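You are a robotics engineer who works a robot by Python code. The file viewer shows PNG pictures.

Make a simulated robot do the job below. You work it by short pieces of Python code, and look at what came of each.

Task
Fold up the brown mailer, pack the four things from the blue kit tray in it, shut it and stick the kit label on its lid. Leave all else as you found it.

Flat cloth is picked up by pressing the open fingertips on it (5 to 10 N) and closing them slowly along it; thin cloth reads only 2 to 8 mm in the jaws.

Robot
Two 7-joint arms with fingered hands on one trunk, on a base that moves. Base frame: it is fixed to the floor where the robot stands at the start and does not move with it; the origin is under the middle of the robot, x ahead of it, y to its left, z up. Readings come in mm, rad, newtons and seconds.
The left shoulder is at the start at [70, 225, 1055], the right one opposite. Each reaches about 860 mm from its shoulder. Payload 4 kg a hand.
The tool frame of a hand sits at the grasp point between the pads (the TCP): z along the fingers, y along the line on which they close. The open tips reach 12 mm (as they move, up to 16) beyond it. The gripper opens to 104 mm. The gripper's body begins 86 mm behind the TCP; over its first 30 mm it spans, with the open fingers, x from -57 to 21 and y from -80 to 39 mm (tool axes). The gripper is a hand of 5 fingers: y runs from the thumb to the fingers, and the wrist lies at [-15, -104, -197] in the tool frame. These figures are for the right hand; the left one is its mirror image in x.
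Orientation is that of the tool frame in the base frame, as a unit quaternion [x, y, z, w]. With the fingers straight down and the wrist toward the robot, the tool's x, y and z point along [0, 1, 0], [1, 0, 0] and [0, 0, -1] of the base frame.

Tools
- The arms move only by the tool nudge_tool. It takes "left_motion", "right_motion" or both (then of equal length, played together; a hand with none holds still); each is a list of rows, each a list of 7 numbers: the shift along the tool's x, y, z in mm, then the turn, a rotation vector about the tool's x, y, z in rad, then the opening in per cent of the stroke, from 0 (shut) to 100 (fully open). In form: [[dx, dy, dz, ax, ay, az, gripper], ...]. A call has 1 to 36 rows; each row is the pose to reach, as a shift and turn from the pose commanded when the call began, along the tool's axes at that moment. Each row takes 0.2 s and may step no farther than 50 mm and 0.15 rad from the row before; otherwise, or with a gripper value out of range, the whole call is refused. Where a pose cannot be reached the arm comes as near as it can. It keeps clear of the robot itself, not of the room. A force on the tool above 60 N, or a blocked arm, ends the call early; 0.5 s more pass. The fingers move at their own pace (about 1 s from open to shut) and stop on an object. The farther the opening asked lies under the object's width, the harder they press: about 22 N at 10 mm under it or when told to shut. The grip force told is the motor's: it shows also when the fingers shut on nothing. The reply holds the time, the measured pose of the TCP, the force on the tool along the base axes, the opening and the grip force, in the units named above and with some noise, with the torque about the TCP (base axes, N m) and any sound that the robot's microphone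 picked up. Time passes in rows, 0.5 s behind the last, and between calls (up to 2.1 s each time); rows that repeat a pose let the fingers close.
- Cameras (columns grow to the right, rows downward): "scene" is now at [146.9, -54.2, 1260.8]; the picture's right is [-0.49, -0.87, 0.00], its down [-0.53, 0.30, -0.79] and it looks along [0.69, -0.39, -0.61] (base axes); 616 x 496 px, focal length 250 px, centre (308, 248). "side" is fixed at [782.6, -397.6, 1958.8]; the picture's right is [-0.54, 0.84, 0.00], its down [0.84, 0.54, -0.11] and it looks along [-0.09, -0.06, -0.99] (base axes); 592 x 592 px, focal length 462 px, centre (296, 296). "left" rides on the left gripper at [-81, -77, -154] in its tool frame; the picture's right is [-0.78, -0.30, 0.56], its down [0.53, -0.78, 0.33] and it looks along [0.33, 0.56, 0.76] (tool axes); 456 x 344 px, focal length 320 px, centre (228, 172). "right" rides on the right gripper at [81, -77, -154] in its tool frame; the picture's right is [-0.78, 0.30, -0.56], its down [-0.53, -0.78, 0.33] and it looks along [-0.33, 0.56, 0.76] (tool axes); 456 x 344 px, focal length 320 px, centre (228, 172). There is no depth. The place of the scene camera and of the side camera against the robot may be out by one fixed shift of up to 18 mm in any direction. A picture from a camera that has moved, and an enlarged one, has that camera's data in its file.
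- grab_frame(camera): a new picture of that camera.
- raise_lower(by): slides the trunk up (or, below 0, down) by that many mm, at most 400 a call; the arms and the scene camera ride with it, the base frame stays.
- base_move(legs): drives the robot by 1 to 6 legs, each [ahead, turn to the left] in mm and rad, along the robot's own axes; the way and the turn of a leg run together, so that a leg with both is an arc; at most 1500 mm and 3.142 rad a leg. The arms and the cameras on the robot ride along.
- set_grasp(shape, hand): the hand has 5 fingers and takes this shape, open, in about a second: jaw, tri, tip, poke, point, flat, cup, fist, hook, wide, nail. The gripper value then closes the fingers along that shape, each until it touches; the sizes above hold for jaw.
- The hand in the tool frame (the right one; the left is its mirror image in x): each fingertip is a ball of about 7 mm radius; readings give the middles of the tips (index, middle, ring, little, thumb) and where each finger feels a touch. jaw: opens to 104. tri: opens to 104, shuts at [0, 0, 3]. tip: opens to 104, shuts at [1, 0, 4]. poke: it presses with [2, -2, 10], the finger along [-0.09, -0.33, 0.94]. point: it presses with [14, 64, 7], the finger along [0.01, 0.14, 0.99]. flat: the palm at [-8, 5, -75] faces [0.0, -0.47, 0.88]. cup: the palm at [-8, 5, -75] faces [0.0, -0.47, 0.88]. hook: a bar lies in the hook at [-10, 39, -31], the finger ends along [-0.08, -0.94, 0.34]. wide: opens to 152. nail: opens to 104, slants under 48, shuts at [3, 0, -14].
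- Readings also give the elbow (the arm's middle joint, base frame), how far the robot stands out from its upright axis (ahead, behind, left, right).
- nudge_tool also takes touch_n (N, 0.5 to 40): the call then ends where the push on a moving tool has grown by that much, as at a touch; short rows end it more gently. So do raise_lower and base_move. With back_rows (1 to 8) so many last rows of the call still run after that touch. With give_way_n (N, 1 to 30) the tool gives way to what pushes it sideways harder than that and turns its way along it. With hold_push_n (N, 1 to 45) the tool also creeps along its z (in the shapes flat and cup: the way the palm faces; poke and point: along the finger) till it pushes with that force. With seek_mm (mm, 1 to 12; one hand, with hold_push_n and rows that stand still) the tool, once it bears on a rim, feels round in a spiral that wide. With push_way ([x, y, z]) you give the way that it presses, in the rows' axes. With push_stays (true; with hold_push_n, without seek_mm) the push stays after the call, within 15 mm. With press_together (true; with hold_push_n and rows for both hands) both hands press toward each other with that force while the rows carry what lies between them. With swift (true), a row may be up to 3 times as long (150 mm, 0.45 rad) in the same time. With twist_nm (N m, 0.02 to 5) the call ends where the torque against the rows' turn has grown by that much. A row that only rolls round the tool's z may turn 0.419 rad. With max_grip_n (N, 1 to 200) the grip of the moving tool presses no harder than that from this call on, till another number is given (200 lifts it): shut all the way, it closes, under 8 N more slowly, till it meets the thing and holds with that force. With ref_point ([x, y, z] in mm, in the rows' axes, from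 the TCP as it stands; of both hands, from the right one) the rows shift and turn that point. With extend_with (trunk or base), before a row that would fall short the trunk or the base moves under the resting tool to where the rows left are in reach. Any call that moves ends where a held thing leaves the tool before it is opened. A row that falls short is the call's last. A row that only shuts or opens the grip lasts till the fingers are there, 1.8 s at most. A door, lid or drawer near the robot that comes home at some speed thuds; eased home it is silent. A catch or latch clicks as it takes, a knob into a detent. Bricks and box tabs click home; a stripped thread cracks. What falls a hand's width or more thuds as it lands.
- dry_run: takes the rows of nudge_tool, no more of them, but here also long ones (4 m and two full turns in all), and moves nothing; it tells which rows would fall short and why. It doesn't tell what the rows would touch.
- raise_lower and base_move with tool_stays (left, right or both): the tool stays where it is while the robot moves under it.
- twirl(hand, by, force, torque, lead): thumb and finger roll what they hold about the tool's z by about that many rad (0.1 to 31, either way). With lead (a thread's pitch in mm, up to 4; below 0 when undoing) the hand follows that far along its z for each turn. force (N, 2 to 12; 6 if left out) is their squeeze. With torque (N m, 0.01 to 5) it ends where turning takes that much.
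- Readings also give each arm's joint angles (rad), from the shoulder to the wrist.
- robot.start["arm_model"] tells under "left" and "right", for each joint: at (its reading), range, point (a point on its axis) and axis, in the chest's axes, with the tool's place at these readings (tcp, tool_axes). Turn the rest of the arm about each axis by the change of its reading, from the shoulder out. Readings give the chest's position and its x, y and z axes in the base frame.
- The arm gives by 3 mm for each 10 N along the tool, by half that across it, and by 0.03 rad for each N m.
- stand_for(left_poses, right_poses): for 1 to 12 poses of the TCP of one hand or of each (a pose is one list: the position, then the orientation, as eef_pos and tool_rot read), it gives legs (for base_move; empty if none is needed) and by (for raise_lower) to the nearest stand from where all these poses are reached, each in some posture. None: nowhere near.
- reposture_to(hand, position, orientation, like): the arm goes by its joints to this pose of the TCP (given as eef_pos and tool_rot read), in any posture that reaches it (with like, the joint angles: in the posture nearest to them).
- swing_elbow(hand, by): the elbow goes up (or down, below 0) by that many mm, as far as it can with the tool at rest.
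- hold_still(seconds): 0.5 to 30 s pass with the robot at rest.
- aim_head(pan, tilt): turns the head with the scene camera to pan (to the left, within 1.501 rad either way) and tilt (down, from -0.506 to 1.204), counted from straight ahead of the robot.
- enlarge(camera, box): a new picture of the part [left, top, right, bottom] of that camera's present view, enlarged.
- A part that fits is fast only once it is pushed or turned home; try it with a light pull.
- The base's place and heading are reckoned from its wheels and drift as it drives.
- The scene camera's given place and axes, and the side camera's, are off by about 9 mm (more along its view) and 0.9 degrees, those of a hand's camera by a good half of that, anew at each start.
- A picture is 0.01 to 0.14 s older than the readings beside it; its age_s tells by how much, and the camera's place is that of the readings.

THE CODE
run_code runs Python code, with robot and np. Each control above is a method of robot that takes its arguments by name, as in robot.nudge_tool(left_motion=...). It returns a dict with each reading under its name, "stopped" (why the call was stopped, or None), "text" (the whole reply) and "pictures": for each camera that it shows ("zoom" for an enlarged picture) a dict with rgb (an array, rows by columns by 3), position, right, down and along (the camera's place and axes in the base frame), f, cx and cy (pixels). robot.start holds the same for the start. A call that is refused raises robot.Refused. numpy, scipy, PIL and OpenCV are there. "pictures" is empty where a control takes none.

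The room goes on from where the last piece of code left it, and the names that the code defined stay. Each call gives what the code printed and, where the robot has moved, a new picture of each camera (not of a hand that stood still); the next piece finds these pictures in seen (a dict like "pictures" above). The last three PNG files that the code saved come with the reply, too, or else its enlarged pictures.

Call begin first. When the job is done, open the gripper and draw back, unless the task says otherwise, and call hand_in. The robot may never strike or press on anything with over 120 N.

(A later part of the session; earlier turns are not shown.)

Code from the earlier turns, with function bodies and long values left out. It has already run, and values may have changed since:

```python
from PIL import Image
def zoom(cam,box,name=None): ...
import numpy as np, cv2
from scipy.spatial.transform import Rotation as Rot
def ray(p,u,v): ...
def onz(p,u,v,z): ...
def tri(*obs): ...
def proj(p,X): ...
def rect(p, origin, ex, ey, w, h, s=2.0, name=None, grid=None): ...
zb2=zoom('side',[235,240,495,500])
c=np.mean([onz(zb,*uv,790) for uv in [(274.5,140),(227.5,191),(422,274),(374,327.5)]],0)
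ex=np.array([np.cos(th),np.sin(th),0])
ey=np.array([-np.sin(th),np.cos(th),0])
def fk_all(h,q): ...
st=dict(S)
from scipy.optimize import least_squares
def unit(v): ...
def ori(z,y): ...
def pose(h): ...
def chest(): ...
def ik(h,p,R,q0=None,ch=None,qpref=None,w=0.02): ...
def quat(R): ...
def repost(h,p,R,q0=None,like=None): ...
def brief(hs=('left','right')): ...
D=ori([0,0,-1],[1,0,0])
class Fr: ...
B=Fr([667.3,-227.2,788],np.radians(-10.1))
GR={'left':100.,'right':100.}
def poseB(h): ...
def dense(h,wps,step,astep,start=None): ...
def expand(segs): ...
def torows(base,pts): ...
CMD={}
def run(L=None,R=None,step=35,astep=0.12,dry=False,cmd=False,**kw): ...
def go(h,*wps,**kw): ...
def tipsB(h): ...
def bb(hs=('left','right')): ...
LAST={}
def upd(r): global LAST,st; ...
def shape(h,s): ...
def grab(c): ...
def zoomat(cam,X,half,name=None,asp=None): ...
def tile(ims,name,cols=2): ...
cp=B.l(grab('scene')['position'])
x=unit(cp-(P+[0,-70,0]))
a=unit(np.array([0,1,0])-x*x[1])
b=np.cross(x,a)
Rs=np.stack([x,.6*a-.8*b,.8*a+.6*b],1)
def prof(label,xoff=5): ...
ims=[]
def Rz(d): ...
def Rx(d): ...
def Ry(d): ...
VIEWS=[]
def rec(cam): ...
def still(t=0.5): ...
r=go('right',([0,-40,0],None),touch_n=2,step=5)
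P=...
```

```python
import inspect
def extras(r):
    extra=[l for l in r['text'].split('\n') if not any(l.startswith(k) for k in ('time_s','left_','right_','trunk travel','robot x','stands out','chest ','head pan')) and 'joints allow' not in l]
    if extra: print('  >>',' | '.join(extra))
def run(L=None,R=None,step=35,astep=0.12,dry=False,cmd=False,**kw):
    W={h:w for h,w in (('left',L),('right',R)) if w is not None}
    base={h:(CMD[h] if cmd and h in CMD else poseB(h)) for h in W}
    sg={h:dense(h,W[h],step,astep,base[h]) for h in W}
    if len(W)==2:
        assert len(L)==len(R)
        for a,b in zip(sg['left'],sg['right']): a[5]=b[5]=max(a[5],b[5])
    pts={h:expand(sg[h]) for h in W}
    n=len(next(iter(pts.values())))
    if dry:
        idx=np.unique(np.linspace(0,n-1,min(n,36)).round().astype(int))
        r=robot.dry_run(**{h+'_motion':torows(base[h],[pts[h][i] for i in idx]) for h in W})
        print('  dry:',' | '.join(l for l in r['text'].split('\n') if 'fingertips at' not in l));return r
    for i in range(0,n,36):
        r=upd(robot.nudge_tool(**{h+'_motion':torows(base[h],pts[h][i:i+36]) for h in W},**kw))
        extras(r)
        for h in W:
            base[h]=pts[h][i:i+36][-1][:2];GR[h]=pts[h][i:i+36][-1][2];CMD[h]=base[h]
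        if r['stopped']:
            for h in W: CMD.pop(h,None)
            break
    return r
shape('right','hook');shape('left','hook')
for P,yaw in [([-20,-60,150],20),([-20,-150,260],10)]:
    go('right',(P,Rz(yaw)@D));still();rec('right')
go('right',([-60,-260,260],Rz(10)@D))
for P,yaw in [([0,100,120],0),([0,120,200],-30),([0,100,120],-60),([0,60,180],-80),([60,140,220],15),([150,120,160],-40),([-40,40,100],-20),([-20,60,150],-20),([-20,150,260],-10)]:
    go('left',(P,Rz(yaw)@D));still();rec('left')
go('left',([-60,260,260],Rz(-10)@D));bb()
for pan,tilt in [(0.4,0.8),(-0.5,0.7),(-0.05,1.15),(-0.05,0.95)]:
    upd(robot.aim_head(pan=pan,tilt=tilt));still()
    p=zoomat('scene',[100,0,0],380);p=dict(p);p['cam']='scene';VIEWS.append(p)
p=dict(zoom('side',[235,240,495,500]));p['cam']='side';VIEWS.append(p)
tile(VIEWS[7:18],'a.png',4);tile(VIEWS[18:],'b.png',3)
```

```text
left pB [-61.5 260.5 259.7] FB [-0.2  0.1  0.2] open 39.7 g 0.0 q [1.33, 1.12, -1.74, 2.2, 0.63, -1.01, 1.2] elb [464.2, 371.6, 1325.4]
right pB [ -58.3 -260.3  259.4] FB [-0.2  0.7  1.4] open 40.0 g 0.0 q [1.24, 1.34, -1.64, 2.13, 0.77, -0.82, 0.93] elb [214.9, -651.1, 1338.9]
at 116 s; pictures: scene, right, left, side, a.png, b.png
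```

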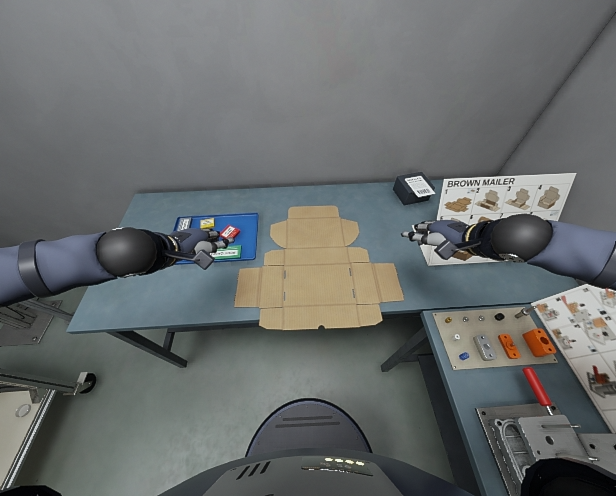

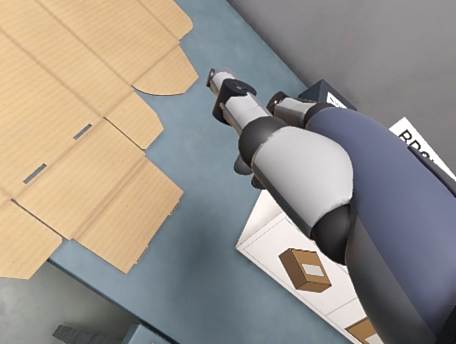

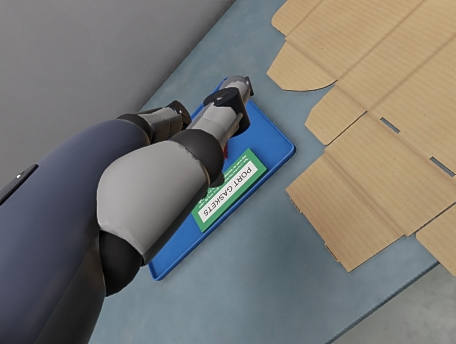

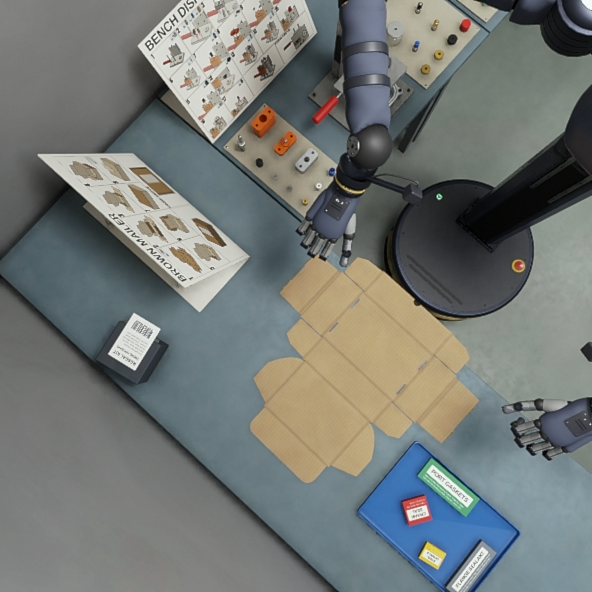

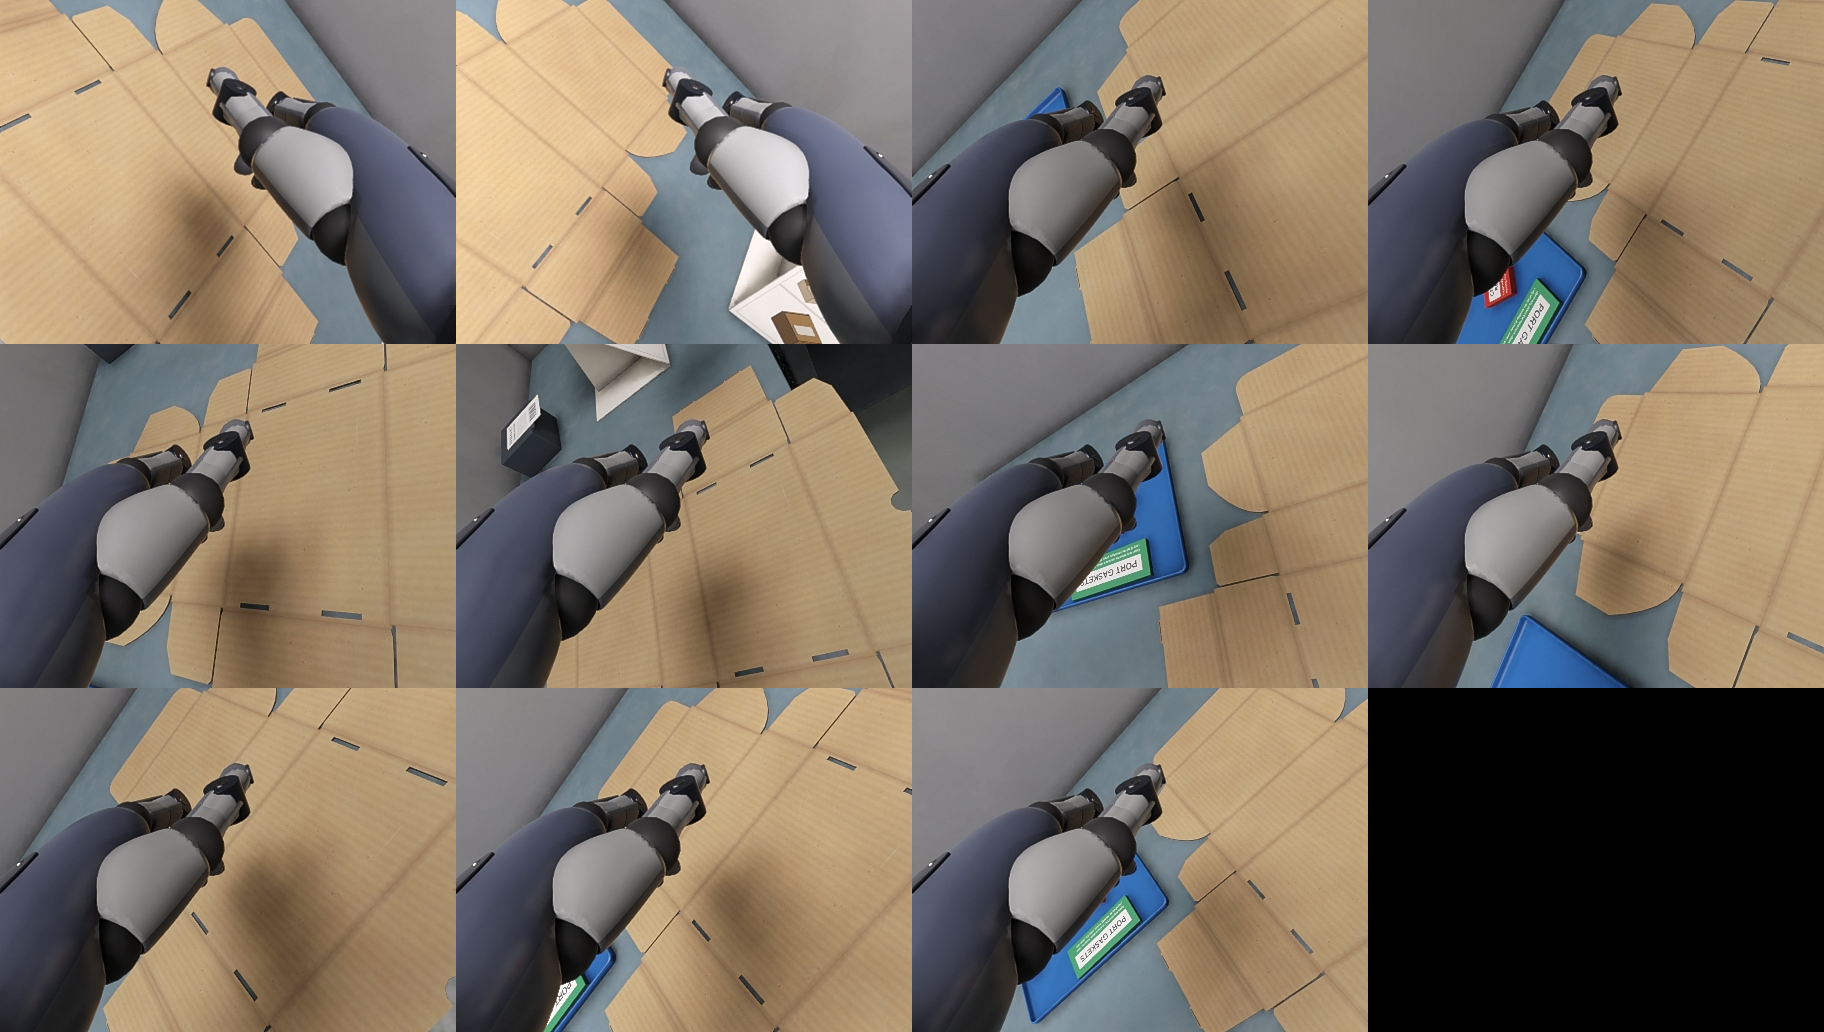

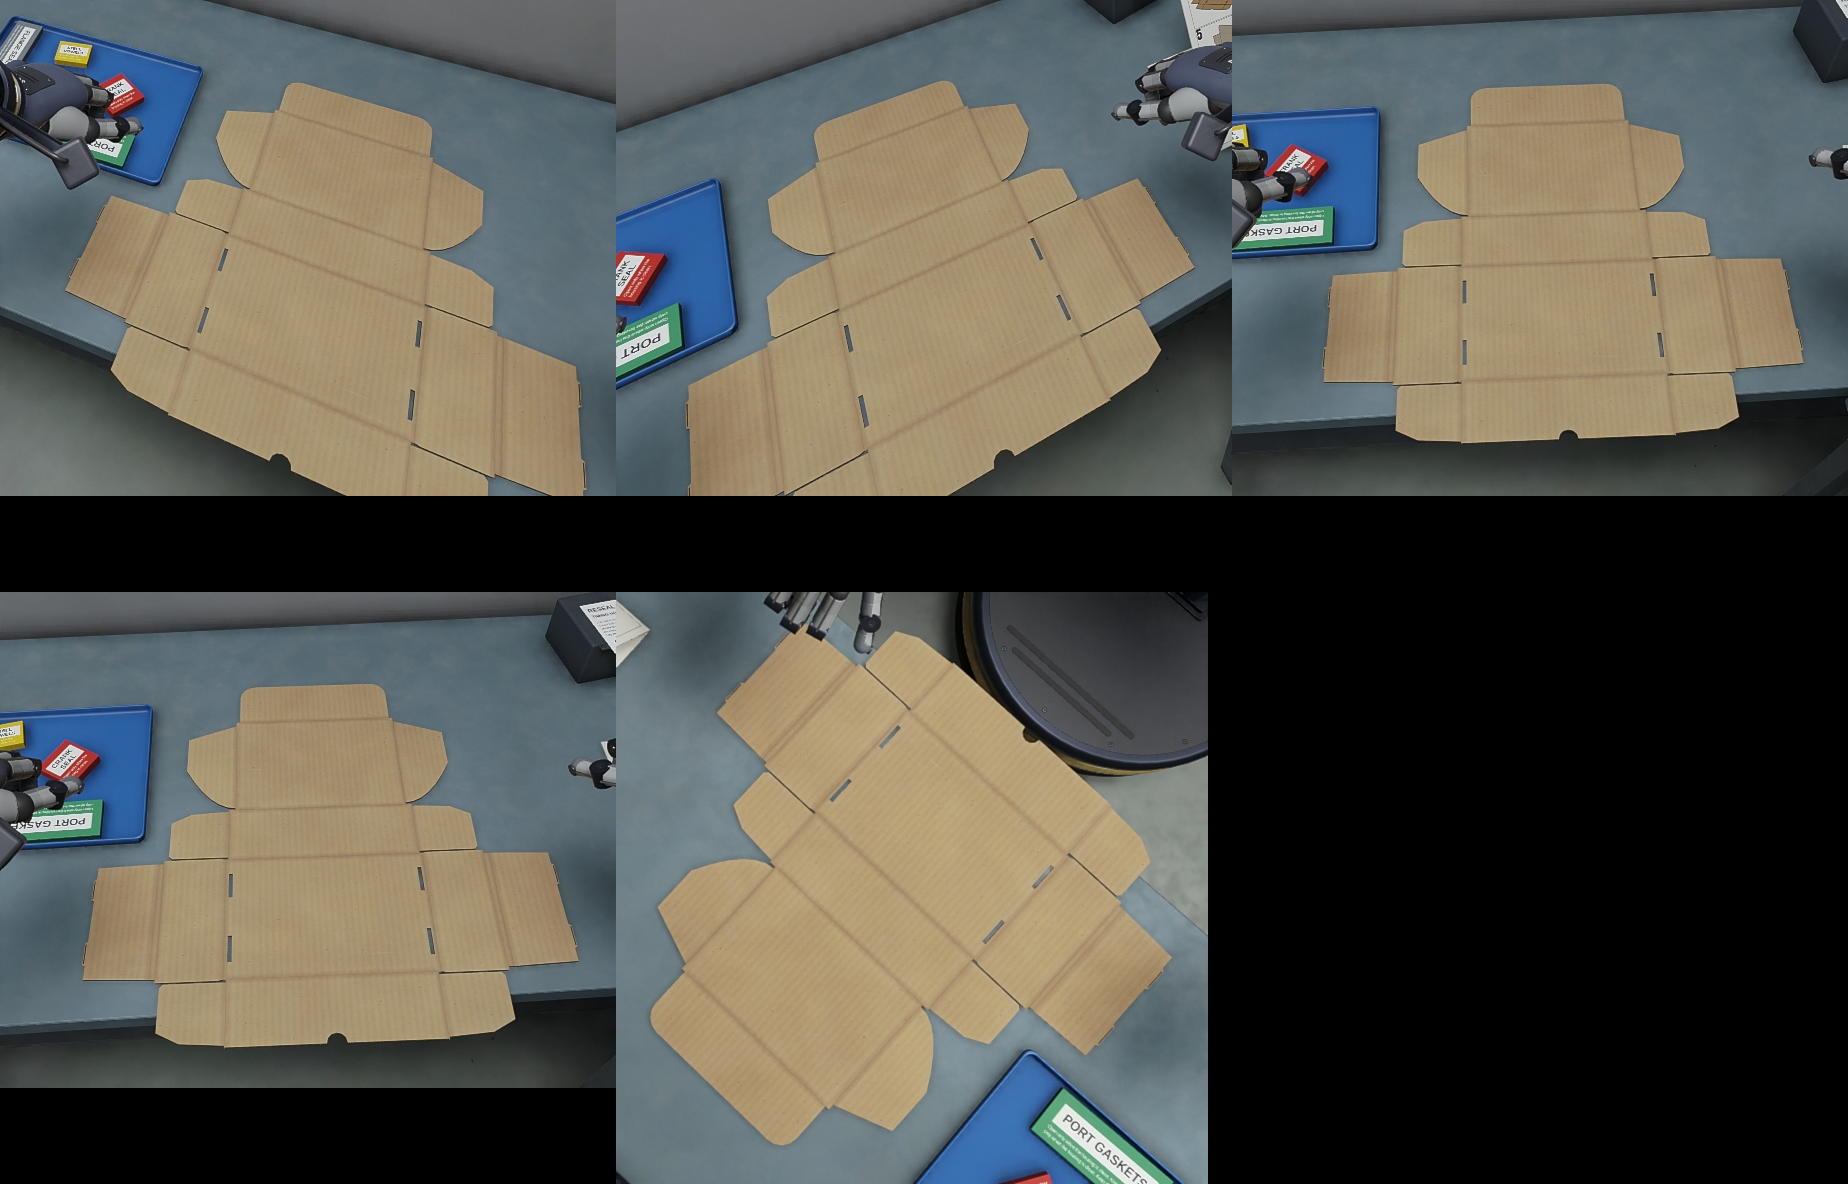

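```python
def card(im):
    f=im.astype(np.float32);v=(f[...,0]-f[...,2])/(f.sum(2)+10)
    return np.clip((v-0.0)/0.12,0,1).astype(np.float32)
c0=c.copy();ex0=ex.copy();ey0=ey.copy()
REFI=rect(zb2,c0+ex0*400+ey0*300,-ey0,-ex0,600,600,2);REF=card(REFI)
fp=[(373,718),(373,881),(827,718),(827,881),(254,257),(254,365),(949,257),(949,367),(383,494),(820,494),(385,203),(820,203),(223,532),(979,532),(226,645),(980,645),(54,658),(54,942),(1147,658),(1147,942),(221,1068),(978,1068),(600,1088),(410,72),(796,72),(366,642),(836,642),(364,958),(836,958),(220,955),(980,957)]
FP=np.array([[400-v/2,300-u/2,0] for u,v in fp])
def corr(p,x):
    Rc=np.stack([p['right'],p['down'],p['along']],1);q=dict(p)
    q['position']=np.array(p['position'])+Rc@x[:3];R2=Rc@Rot.from_rotvec(x[3:6]).as_matrix()
    q['right'],q['down'],q['along']=R2.T;return q
CAL={k:np.zeros(6) for k in ['left','right','scene','side']}
bl=np.array([667.3,-227.2,785,np.radians(-10.1),1.0])
def match(srch):
    obs=[];F=Fr(bl[:3],bl[3]);s=bl[4]
    for vi,p in enumerate(VIEWS):
        q=corr(p,CAL[p['cam']]);H,Wd=p['rgb'].shape[:2]
        im=card(rect(q,F.w(np.array([400,300,0])*s),-F.R[:,1]*s,-F.R[:,0]*s,600,600,2))
        for k,(u,v) in enumerate(fp):
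            uv=proj(q,F.w(FP[k]*s))
            if not(12<uv[0]<Wd-12 and 12<uv[1]<H-12):continue
            hh=42 if k<4 else 26;m=min(hh+srch,u,v,1199-u,1199-v)
            if m<=hh+2: continue
            T=REF[v-hh:v+hh,u-hh:u+hh];I=im[v-m:v+m,u-m:u+m]
            res=cv2.matchTemplate(I,T,cv2.TM_CCOEFF_NORMED);_,mx,_,loc=cv2.minMaxLoc(res)
            if mx<(0.9 if 4<=k<25 else 0.75) or min(loc)==0 or max(loc)==res.shape[0]-1:continue
            du,dv=loc[0]-(m-hh),loc[1]-(m-hh)
            obs.append((vi,k,proj(q,F.w((FP[k]+[-dv/2,-du/2,0])*s))))
    return obs
names=['left','right','scene','side']
for it,srch in enumerate([40,16,10]):
    obs=match(srch)
    def f(x):
        F=Fr(x[:3],x[3]);out=[]
        qs=[corr(p,x[5+6*names.index(p['cam']):][:6]) for p in VIEWS]
        for vi,k,uv in obs:
            q=qs[vi];X=F.w(FP[k]*x[4]);out+=list((proj(q,X)-uv)*np.linalg.norm(X-q['position'])/q['f'])
        for j,n in enumerate(names):
            y=x[5+6*j:][:6];sg=4 if j<2 else 10
            out+=list(y[:3]/sg)+list(y[3:]/(0.008 if j<2 else 0.014))
        out.append((x[2]-785)/2)
        return np.array(out)
    x0=np.r_[bl,np.concatenate([CAL[n] for n in names])]
    so=least_squares(f,x0,loss='soft_l1',x_scale='jac');bl=so.x[:5]
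    for j,n in enumerate(names):CAL[n]=so.x[5+6*j:][:6]
    e=f(so.x)[:2*len(obs)];print(len(obs),'med err',np.median(np.abs(e)),np.percentile(np.abs(e),90),bl[:3],np.degrees(bl[3]),bl[4])
for n in names:print(n,CAL[n][:3],np.round(np.degrees(CAL[n][3:]),2).tolist())
```

```text
231 med err 0.631335888216829 2.4340954040672833 [ 683.  -240.4  772. ] -10.357618341249868 1.0108745944786997
298 med err 0.6656594355173986 2.1273594588759503 [ 684.  -241.2  771. ] -10.26934663838613 1.0151867319908225
302 med err 0.6729251705734234 2.0288953136722303 [ 684.1 -241.2  771.1] -10.273963446570928 1.0150550067062232
left [ 2.2 -0.9 13.1] [-0.29, -0.15, 0.57]
right [-3.8  2.8  4.5] [-1.2, 0.16, 0.45]
scene [-7.2 -4.  12.1] [0.23, 0.04, -0.07]
side [-18.3   4.5  -0.1] [-0.06, -0.25, 0.22]
at 116 s; pictures: none, as the robot has not moved
```

```python
B=Fr([681,-239,785],np.radians(-10.27))
shape('left','jaw');shape('right','jaw')
go('left',([0,40,120],Rz(-20)@D,0));go('left',([0,40,25],None,0));print(st['left_fingertips'])
for i,z in enumerate([14,12,10,8,6,4,2,0]):
    go('left',([0,40,z],None,0),([0,40,z],None,0),([0,40,z],None,0),cmd=True)
    print(z,poseB('left')[0],B.R.T@st['left_contact_force'],tipsB('left')[:,2],[ (k,v) for k,v in LAST.items() if 'touch' in k or 'feel' in k])
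    if st['left_contact_force'][2]>8:break
print(LAST['text'])
```

```text
[[-5.7, 3.0, 3.9], [10.5, 5.4, 3.9], [28.2, 4.0, 1.0], [43.3, 6.0, -11.5], [0.3, -8.0, 4.6]]
14 [-0.4 41.2 12.6] [-0.7 -0.3 -0.4] [ 8.7 10.9 12.8 24.2 12. ] []
12 [-1.8 40.7 10. ] [-0.1 -0.2 -0.2] [ 6.1  8.3 10.2 21.6  9.4] []
10 [-1.7 40.4  9.6] [0.8 0.1 3.2] [ 5.7  7.9  9.8 21.2  9. ] []
8 [-1.6 40.5  9.5] [ 1.6 -0.   6.9] [ 5.6  7.8  9.6 21.   8.9] []
6 [-0.4 39.4 10. ] [1.4 1.4 9.7] [ 6.5  8.3 10.1 21.5  9.8] []
time_s: 125.9
left_eef_pos: [687.6, -200.2, 795.0]
left_tool_rot: [0.866, 0.5, 0.001, 0.003]
left_contact_force: [1.6, 1.1, 9.7]
left_mean force: [1.16, 0.27, 9.64]
left_torque: [-0.06, -0.04, 0.02]
left_opening: 0.1
left_gripper_force: 21.8
left_shape: jaw
left_fingertips: [[-6.1, 2.1, 3.5], [11.8, 2.7, 1.7], [28.3, 4.0, -0.1], [43.3, 6.0, -11.5], [2.8, 0.2, 0.2]]
left_joint angles: [0.911, 0.166, -1.799, 1.065, 0.319, -0.654, 1.311]
left_elbow: [516.0, 105.8, 1161.7]
right_eef_pos: [562.2, -472.2, 1047.1]
right_tool_rot: [0.708, 0.707, -0.001, 0.001]
right_contact_force: [0.1, -0.2, 0.0]
right_mean force: [0.07, 0.26, 0.43]
right_torque: [-0.01, 0.0, -0.03]
right_opening: 96.7
right_gripper_force: 0.0
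right_shape: jaw
right_fingertips: [[5.6, 58.5, 3.0], [-10.9, 58.5, 3.6], [-26.9, 59.9, -0.5], [-43.3, 56.7, -18.7], [0.7, -60.0, 0.6]]
right_joint angles: [1.239, 1.342, -1.637, 2.129, 0.764, -0.82, 0.929]
right_elbow: [214.1, -654.7, 1336.5]
left joints allow a turn about the tool's z of: [0.698, -1.047]
trunk travel left (down, up): [-865.0, 75.0]
robot x, y, heading: [150.8, -91.4, -0.176]
stands out: [598.0, 270.0, 336.0, 611.0]
chest position: [149.2, -91.2, 1369.0]
chest axes: [[0.9849, -0.1732, 0.0007], [0.1732, 0.9849, 0.0], [-0.0007, 0.0001, 1.0]]
head pan, tilt: [-0.051, 0.948]
at 126 s; pictures: scene, right, left, side
```

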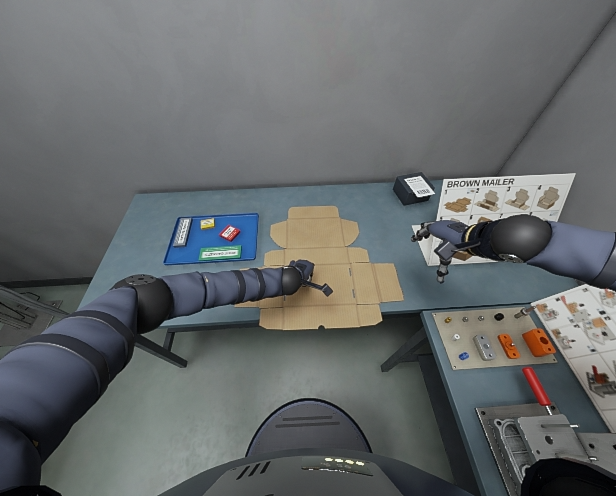

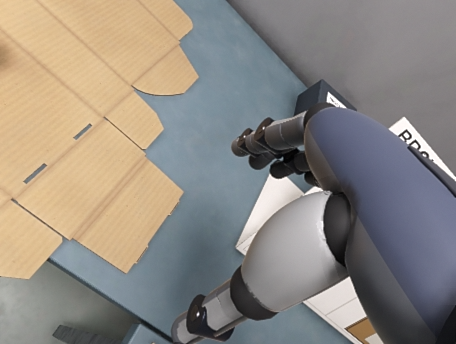

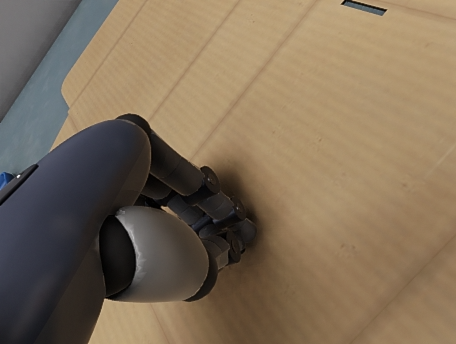

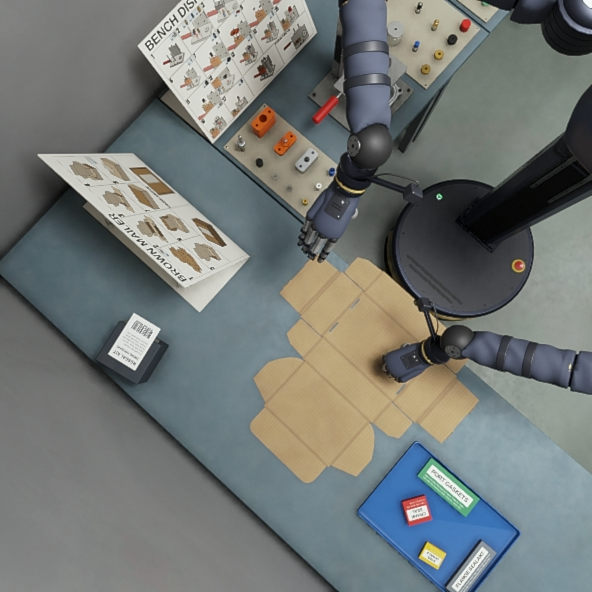

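```python
go('left',([0,40,100],None,0),cmd=True)
for P,Rr in [([0,100,150],Rx(-30)@Rz(-20)@D),([0,60,150],Ry(-30)@Rz(-10)@D),([-40,120,150],Ry(20)@Rz(-20)@D)]:
    go('left',(P,Rr));still();rec('left')
go('left',([-60,260,240],Rz(-10)@D))
for P,Rr in [([0,-100,150],Rx(30)@Rz(20)@D),([0,-60,150],Ry(-30)@Rz(10)@D),([-40,-120,150],Ry(20)@Rz(20)@D)]:
    go('right',(P,Rr,0));still();rec('right')
go('right',([-60,-240,240],Rz(10)@D))
bl[2]=783
for it,srch in enumerate([40,16,10]):
    obs=match(srch)
    def f(x):
        F=Fr([x[0],x[1],783],x[3]);out=[]
        qs=[corr(p,x[5+6*names.index(p['cam']):][:6]) for p in VIEWS]
        for vi,k,uv in obs:
            q=qs[vi];X=F.w(FP[k]*x[4]);out+=list((proj(q,X)-uv)*np.linalg.norm(X-q['position'])/q['f'])
        for j,n in enumerate(names):
            y=x[5+6*j:][:6];sg=4 if j<2 else 10
            out+=list(y[:3]/sg)+list(y[3:]/(0.008 if j<2 else 0.014))
        out.append((x[2]-783))
        return np.array(out)
    x0=np.r_[bl,np.concatenate([CAL[n] for n in names])]
    so=least_squares(f,x0,loss='soft_l1',x_scale='jac');bl=so.x[:5]
    for j,n in enumerate(names):CAL[n]=so.x[5+6*j:][:6]
    e=f(so.x)[:2*len(obs)];print(len(obs),'med err',np.median(np.abs(e)),np.percentile(np.abs(e),90),bl[:3],np.degrees(bl[3]),bl[4])
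for n in names:print(n,CAL[n][:3],np.round(np.degrees(CAL[n][3:]),2).tolist())
E=e.reshape(-1,2)
for vi in range(len(VIEWS)):
    m=[i for i,o in enumerate(obs) if o[0]==vi];print(vi,VIEWS[vi]['cam'],len(m),np.median(E[m],0) if m else '',end='; ')
```

```text
354 med err 0.7624219850900186 2.461736756829369 [ 683.8 -241.3  783. ] -10.213076839864332 1.0113000457393277
358 med err 0.7213624914785626 2.0749845601597157 [ 683.9 -241.3  783. ] -10.24048357583191 1.0109989788883902
356 med err 0.7020919739264784 2.0668086319202117 [ 684.  -241.2  783. ] -10.230021858401576 1.0111321182036417
left [-4.2 -4.4  5.4] [-0.27, -0.08, 0.5]
right [ 1.4 -1.6 -3.3] [-1.26, 0.25, 0.31]
scene [ -8.3 -10.4   6.7] [0.22, 0.12, -0.06]
side [-17.2   3.   -7.1] [-0.1, -0.27, 0.18]
0 right 6 [-0.4  1.1]; 1 right 11 [ 0.3 -0.5]; 2 right 12 [-0.1 -1. ]; 3 right 11 [ 1.9 -0.4]; 4 right 8 [1.2 1.1]; 5 right 6 [ 0.4 -0.1]; 6 right 5 [ 0.2 -0.3]; 7 right 10 [-1.   0.5]; 8 right 12 [-0.6 -0.8]; 9 left 6 [ 0.2 -0.1]; 10 left 11 [-0.2  1.2]; 11 left 15 [ 0.1 -1. ]; 12 left 9 [0.7 1.9]; 13 left 9 [ 0.3 -1.1]; 14 left 9 [ 0.6 -0.9]; 15 left 5 [-0.5 -0.7]; 16 left 9 [0.5 0.4]; 17 left 11 [-1.4  0.3]; 18 scene 26 [1.9 1.5]; 19 scene 26 [-0.9 -3.6]; 20 scene 27 [-0.9  0.8]; 21 scene 27 [-0.6  0. ]; 22 side 30 [ 0. -0.]; 23 left 10 [-0.1  1.2]; 24 left 9 [-0.1 -1. ]; 25 left 8 [0.1 1.1]; 26 right 11 [-0.5  0.5]; 27 right 9 [0.6 0.8]; 28 right 8 [-0.9 -0.4];
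at 149 s; pictures: scene, right, left, side
```

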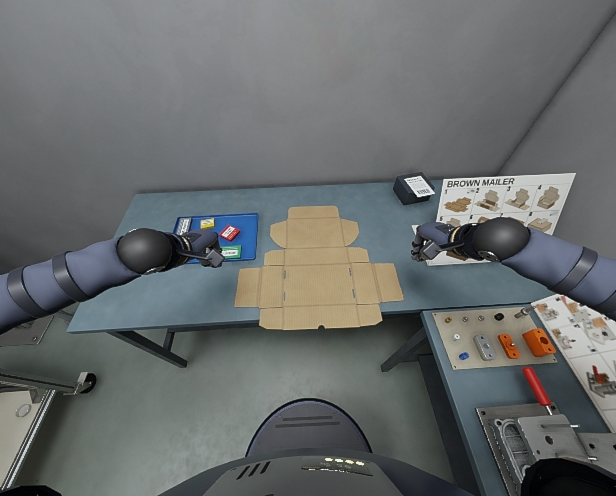

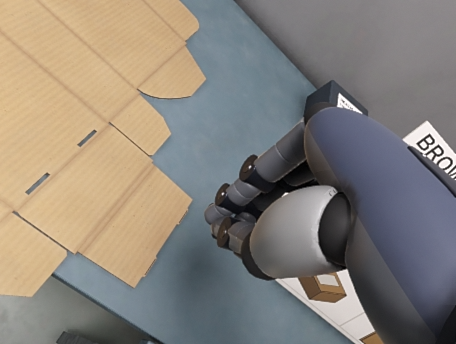

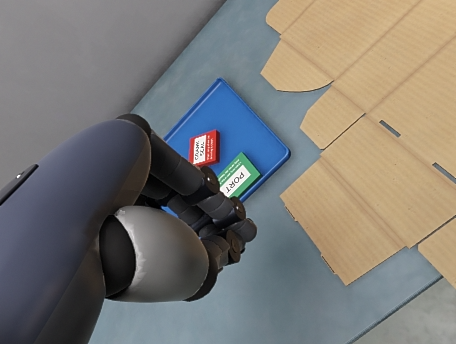

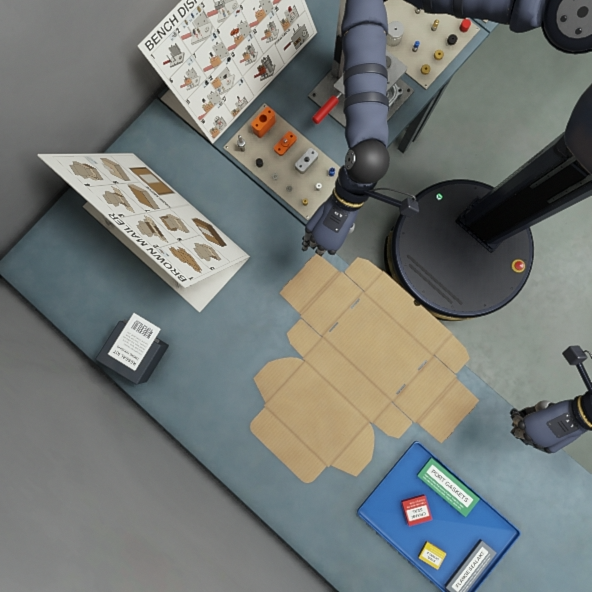

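```python
B=Fr([684,-241.2,780],np.radians(-10.23))
_zoom0=zoom
def grab(c):
    p=corr(robot.grab_frame(camera=c)['pictures'][c],CAL[c]);p['cam']=c;return p
def zoom(cam,box,name=None):
    p=corr(robot.enlarge(camera=cam,box=[int(round(b)) for b in box])['pictures']['zoom'],CAL[cam]);p['cam']=cam
    if name: Image.fromarray(p['rgb']).save(name)
    return p
# mailer model (mid-plane), in B; pose M=(X,Y,yaw deg)
def T(R=np.eye(3),t=(0,0,0)):
    A=np.eye(4);A[:3,:3]=R;A[:3,3]=t;return A
def ap(A,P): P=np.array(P,float);return P@A[:3,:3].T+A[:3,3]
def p3(l): return np.array([[a,b,0] for a,b in l],float)
ANG=dict(F=0,Bk=0,lid=0,tuck=0,eFL=0,eFR=0,eBL=0,eBR=0,wL=0,wR=0,sL=0,sR=0,pL=0,pR=0,iL=0,iR=0)
M=[0,0,0]
def panels(a=None,m=None,A0=None):
    a={**ANG,**(a or {})};m=M if m is None else m
    if A0 is None:A0=T(Rz(m[2]),(m[0],m[1],1.5))
    o={}
    o['base']=(A0,p3([(-78,-121.3),(78,-121.3),(78,121.3),(-78,121.3)]))
    AF=A0@T(Rz(180),(-78,0,0))@T(Ry(-a['F']));o['F']=(AF,p3([(0,-118.3),(75.3,-118.3),(75.3,118.3),(0,118.3)]))
    AB=A0@T(t=(78,0,0))@T(Ry(-a['Bk']));o['Bk']=(AB,p3([(0,-118.3),(75.8,-118.3),(75.8,118.3),(0,118.3)]))
    AL=AB@T(t=(75.8,0,0))@T(Ry(-a['lid']));o['lid']=(AL,p3([(0,-110),(150,-110),(150,110),(0,110)]))
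    o['tuck']=(AL@T(t=(150,0,0))@T(Ry(-a['tuck'])),p3([(0,-105),(48,-105),(63,-98),(70,-84),(70,84),(63,98),(48,105),(0,105)]))
    for s,n in((1,'L'),(-1,'R')):
        ear=[(3.5,0),(3.5,70),(6,73.3),(57,73.3),(69.5,48),(73,0)]
        o['eB'+n]=(AB@T(t=(0,s*118.3,0))@T(Rx(s*a['eB'+n])),p3([(x,s*y) for x,y in ear]))
        o['eF'+n]=(AF@T(t=(0,-s*118.3,0))@T(Rx(-s*a['eF'+n])),p3([(x,-s*y) for x,y in ear]))
        o['w'+n]=(AL@T(t=(0,s*110,0))@T(Rx(s*a['w'+n])),p3([(x,s*y) for x,y in [(3,0),(7,14),(18,31),(40,50),(66,65.7),(121,65.7),(144,0)]]))
        AS=A0@T(t=(0,s*121.3,0))@T(Rx(s*a['s'+n]));o['s'+n]=(AS,p3([(-79,0),(-79,s*75.5),(79,s*75.5),(79,0)]))
        AP=AS@T(t=(0,s*75.5,0))@T(Rx(s*a['p'+n]));o['p'+n]=(AP,p3([(-75,0),(-75,s*7),(75,s*7),(75,0)]))
        AI=AP@T(t=(0,s*7,0))@T(Rx(s*a['i'+n]));o['i'+n]=(AI,p3([(-75,0),(-72,s*73),(72,s*73),(75,0)]))
    return o
def over(p,a=None,m=None,only=None,tips=True,A0=None):
    im=np.ascontiguousarray(p['rgb']).copy()
    for k,(A,P) in panels(a,m,A0).items():
        if only and k not in only:continue
        X=B.w(ap(A,P))
        if ((X-p['position'])@p['along']).min()<10:continue
        cv2.polylines(im,[np.round((proj(p,X)-.5)*16).astype(np.int32)],True,(255,0,0),1,cv2.LINE_AA,4)
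    if tips:
        for h in('left','right'):
            for t in tipsB(h):
                if (B.w(t)-p['position'])@p['along']>10: cv2.circle(im,tuple(int(x) for x in proj(p,B.w(t))),2,(0,255,0),-1)
    return im
def look(c=(60,0,30),half=300,name='a.png',ov=True,cams=('scene','side')):
    global ZS
    ZS={k:zoomat(k,c,half) for k in cams}
    tile([over(z) if ov else z for z in ZS.values()],name)
THUMB=lambda g:np.array([0,-(7+.53*g),2.5])
def at(pt,R,loc): return np.array(pt,float)-R@np.array(loc,float)
Rt=Ry(-60)@D
w=[(at([-200,-40,80],Rt,THUMB(60)),Rt,60),(at([-190,-40,-18],Rt,THUMB(60)),Rt,60),(at([-145,-40,-18],Rt,THUMB(60)),Rt,60)]
go('right',*w,dry=True)
look()
```

```text
dry: every row is in reach
at 149 s; pictures: scene, side, a.png
```

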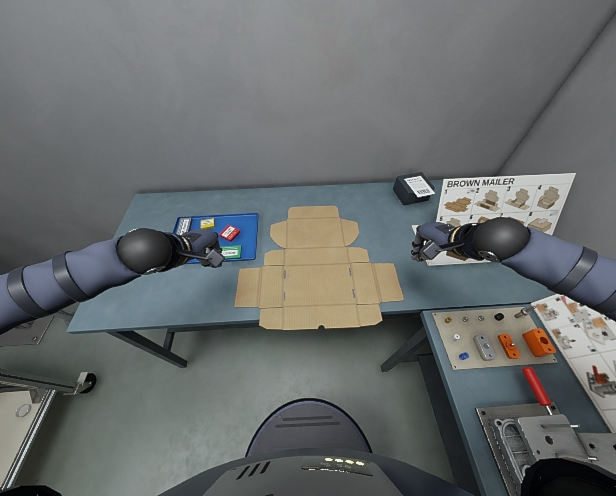

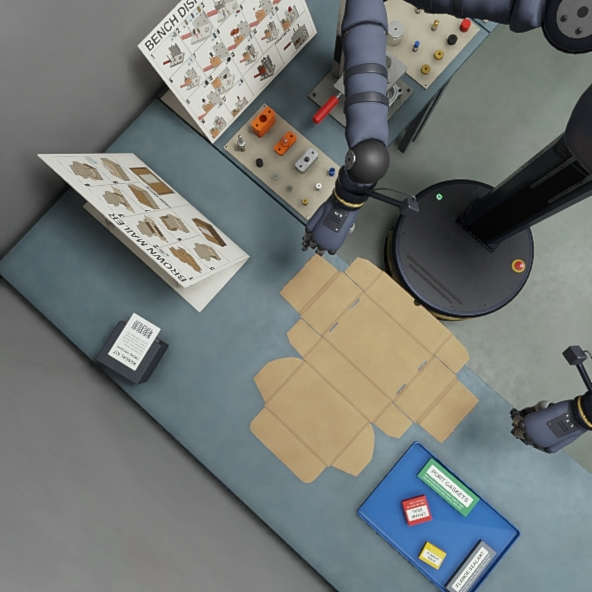

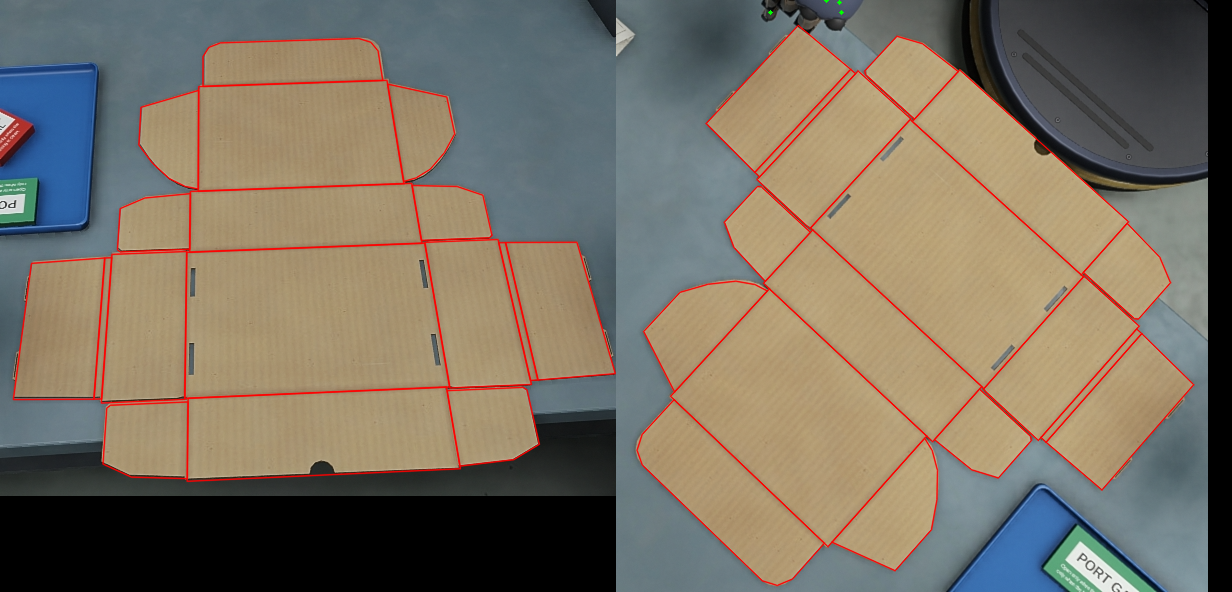

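```python
go('right',*w);bb('right');print(tipsB('right'))
still(1);print(st['right_mean force'])
for z in [0,15,35]:
    go('right',(at([-143,-40,z],Rt,THUMB(60)),Rt,60),step=6);still(1);print(z,B.R.T@st['right_mean force'],tipsB('right')[4])
look()
```

```text
right pB [-124.9  -41.3   16.2] FB [ 0.3 -0.5  0.5] open 61.7 g 0.0 q [0.05, 0.2, -1.15, 0.91, -1.88, -1.3, 2.49] elb [194.7, -377.1, 1045.1]
[[-103.   -35.1   46.6]
 [-102.5  -52.4   47.5]
 [-105.5  -68.5   50.1]
 [-115.1  -83.8   58.1]
 [-141.7  -41.8  -19.8]]
[0.09, 0.46, 0.35]
0 [-0.1  0.1 -0.8] [-142.8  -38.8    0.6]
15 [-0.  -0.1 -0.6] [-143.2  -41.5   13.1]
35 [-0.1  0.2 -0.8] [-142.8  -40.9   34.5]
at 159 s; pictures: scene, right, side, a.png
```

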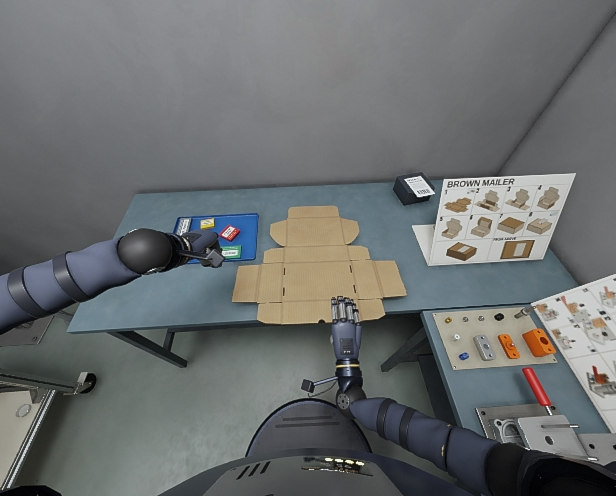

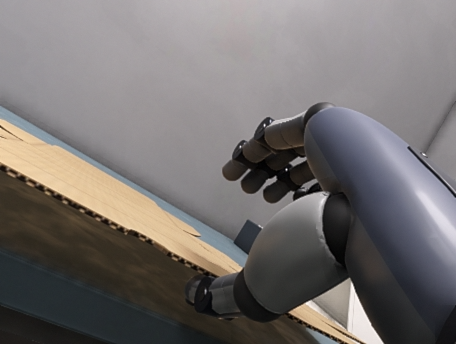

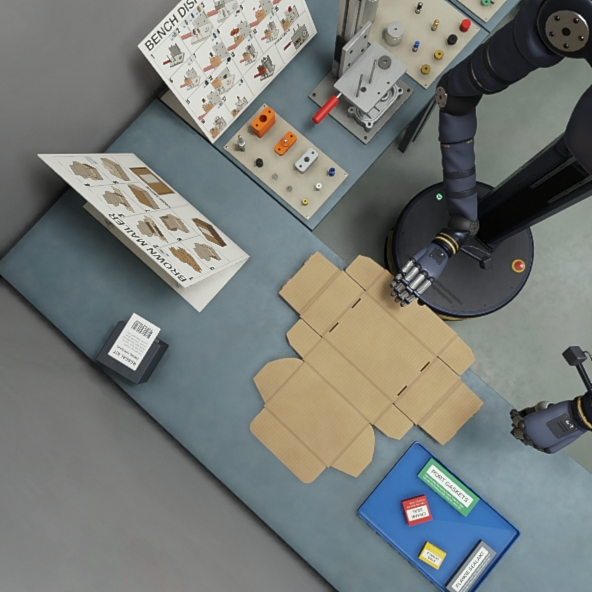

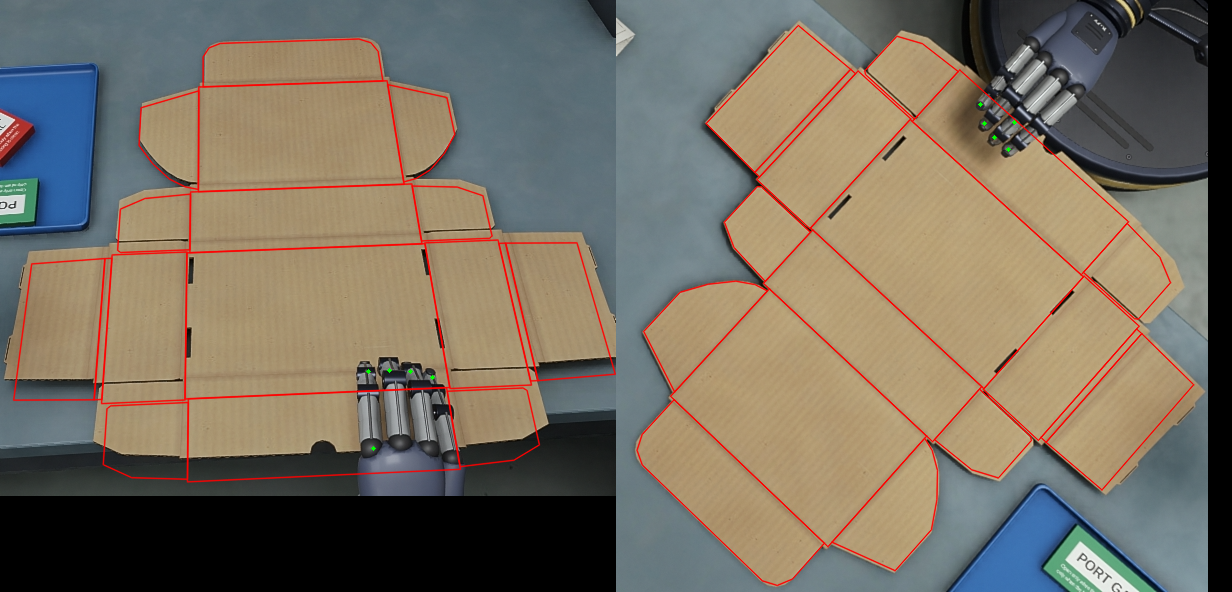

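```python
go('right',(at([-143,-40,-18],Rt,THUMB(60)),Rt,60),step=8)
def press(h,xy,R,N=12,zs=3,above=25):
    go(h,([xy[0],xy[1],zs+above],R,0))
    r=go(h,([xy[0],xy[1],zs+5],R,0),touch_n=3,step=4)
    r=upd(robot.nudge_tool(**{h+'_motion':[[0,0,0,0,0,0,0]]*6},hold_push_n=N,push_stays=True));extras(r);CMD.pop(h,None);bb(h)
RL=Rz(-80)@D
go('left',([98,50,120],RL,0),([98,50,15],RL,0),dry=True)
go('left',([98,50,120],RL,0))
press('left',(98,50),RL)
look()
```

```text
dry: left hand would fall short: row 11, 12, 13, 14 (row 11: the arm is stretched; short by 8.0 mm and 0.035 rad; the last pose is in reach with the trunk moved by -150.0 mm; with extend_with the robot looks for a place from which the rows are in reach)
  >> left hand out of reach, approached as far as the arm can: row 11 (row 11: the arm is stretched; short by 8.0 mm and 0.035 rad)
  >> left hand out of reach, approached as far as the arm can: row 1 (row 1: joint 4 at its end (1 is at the shoulder); short by 29.0 mm and 0.017 rad)
  >> left hand out of reach, approached as far as the arm can: row 1 (row 1: the arm is stretched; short by 3.0 mm and 0.0 rad)
  >> left hand out of reach, approached as far as the arm can: row 1 (row 1: the arm is stretched; short by 0.0 mm and 0.0 rad)
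left pB [ 90.1  55.2 117.8] FB [ 0.7 -0.1  0.2] open 0.1 g 21.8 q [1.1, -0.15, -1.14, 0.09, 1.75, -0.97, -1.48] elb [535.2, 1.0, 1231.0]
at 167 s; pictures: scene, right, left, side, a.png
```

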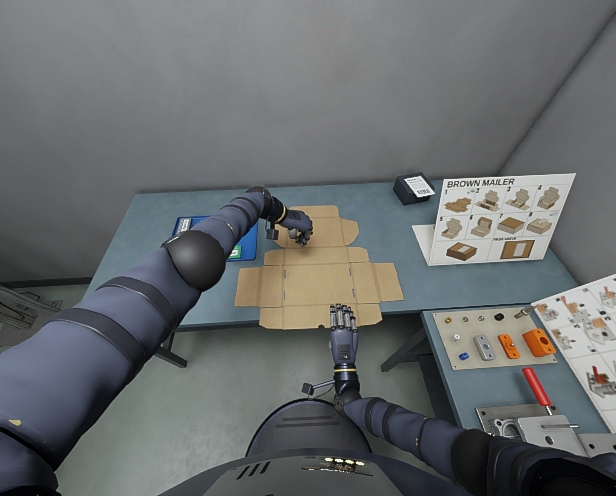

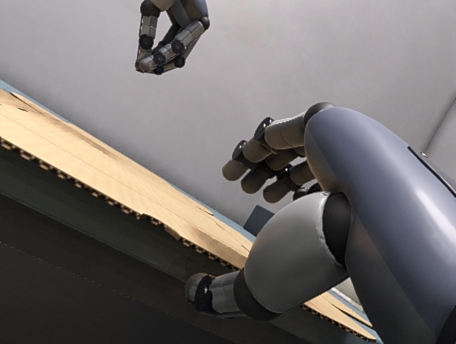

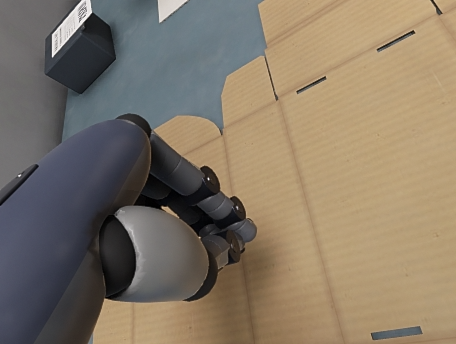

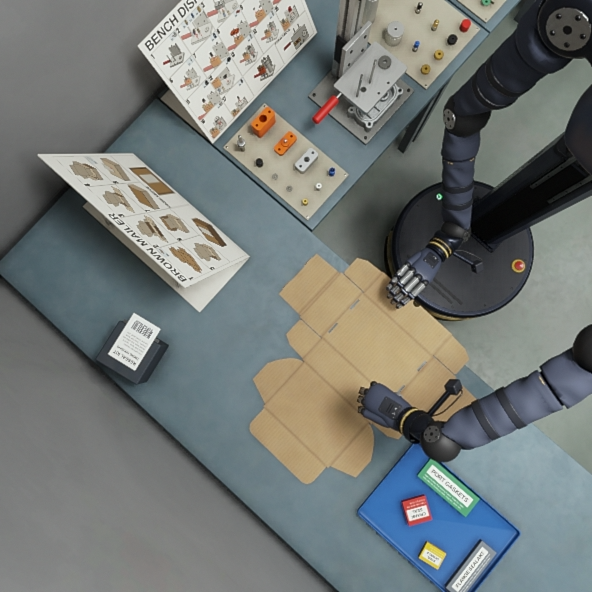

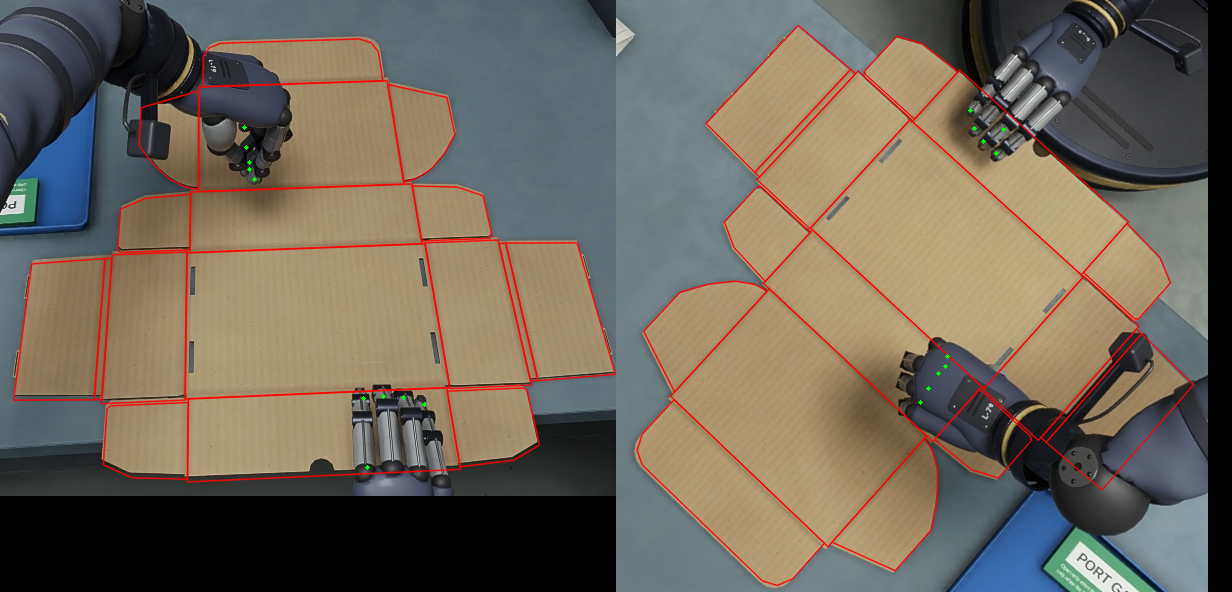

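```python
class Oops(Exception): pass
_run=run
def run(L=None,R=None,check=True,**kw):
    if kw.get('dry'): return _run(L=L,R=R,**kw)
    if check:
        import io,contextlib
        with contextlib.redirect_stdout(io.StringIO()):
            d=_run(L=L,R=R,dry=True,**{k:v for k,v in kw.items() if k in('step','astep','cmd')})
        if 'every row is in reach' not in d['text']: raise Oops('dry: '+d['text'])
    r=_run(L=L,R=R,**kw)
    if 'out of reach' in r['text']: raise Oops('out of reach')
    if r['stopped'] and not('touch_n' in kw or 'twist_nm' in kw): raise Oops('stopped '+str(r['stopped']))
    return r
go('right',(at([-190,-40,-18],Rt,THUMB(60)),Rt,60),(at([-190,-40,120],Rt,THUMB(60)),Rt,60),([-100,-120,240],Rz(15)@D,60))
go('left',([-40,120,240],Rz(-30)@D,0))
r=upd(robot.base_move(legs=[[60,0]]));extras(r)
r=upd(robot.raise_lower(by=-140));extras(r);CMD.clear()
print(st['robot x, y, heading'],st['chest position']);bb()
go('left',([98,50,120],RL,0),([98,50,15],RL,0),dry=True)
Rt=Rz(15)@Ry(-60)@D
w=[(at([-200,-40,80],Rt,THUMB(60)),Rt,60),(at([-185,-40,-18],Rt,THUMB(60)),Rt,60),(at([-145,-40,-18],Rt,THUMB(60)),Rt,60)]
go('right',*w,dry=True)
look()
```

```text
[208.1, -100.4, -0.18] [210.7, -102.1, 1233.5]
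left pB [ 21.3 120.8 100.8] FB [-0.3 -1.1  0.3] open 0.1 g 21.7 q [1.02, 0.67, -1.39, 1.9, 0.66, -1.06, 0.8] elb [579.8, 254.1, 1094.4]
right pB [ -40.6 -117.7  101.1] FB [0.1 0.1 0. ] open 62.9 g 0.0 q [0.44, 0.85, -0.82, 2.21, 0.46, -1.29, 0.78] elb [306.0, -590.3, 1033.2]
  dry: every row is in reach
  dry: every row is in reach
at 176 s; pictures: scene, right, left, side, a.png
```

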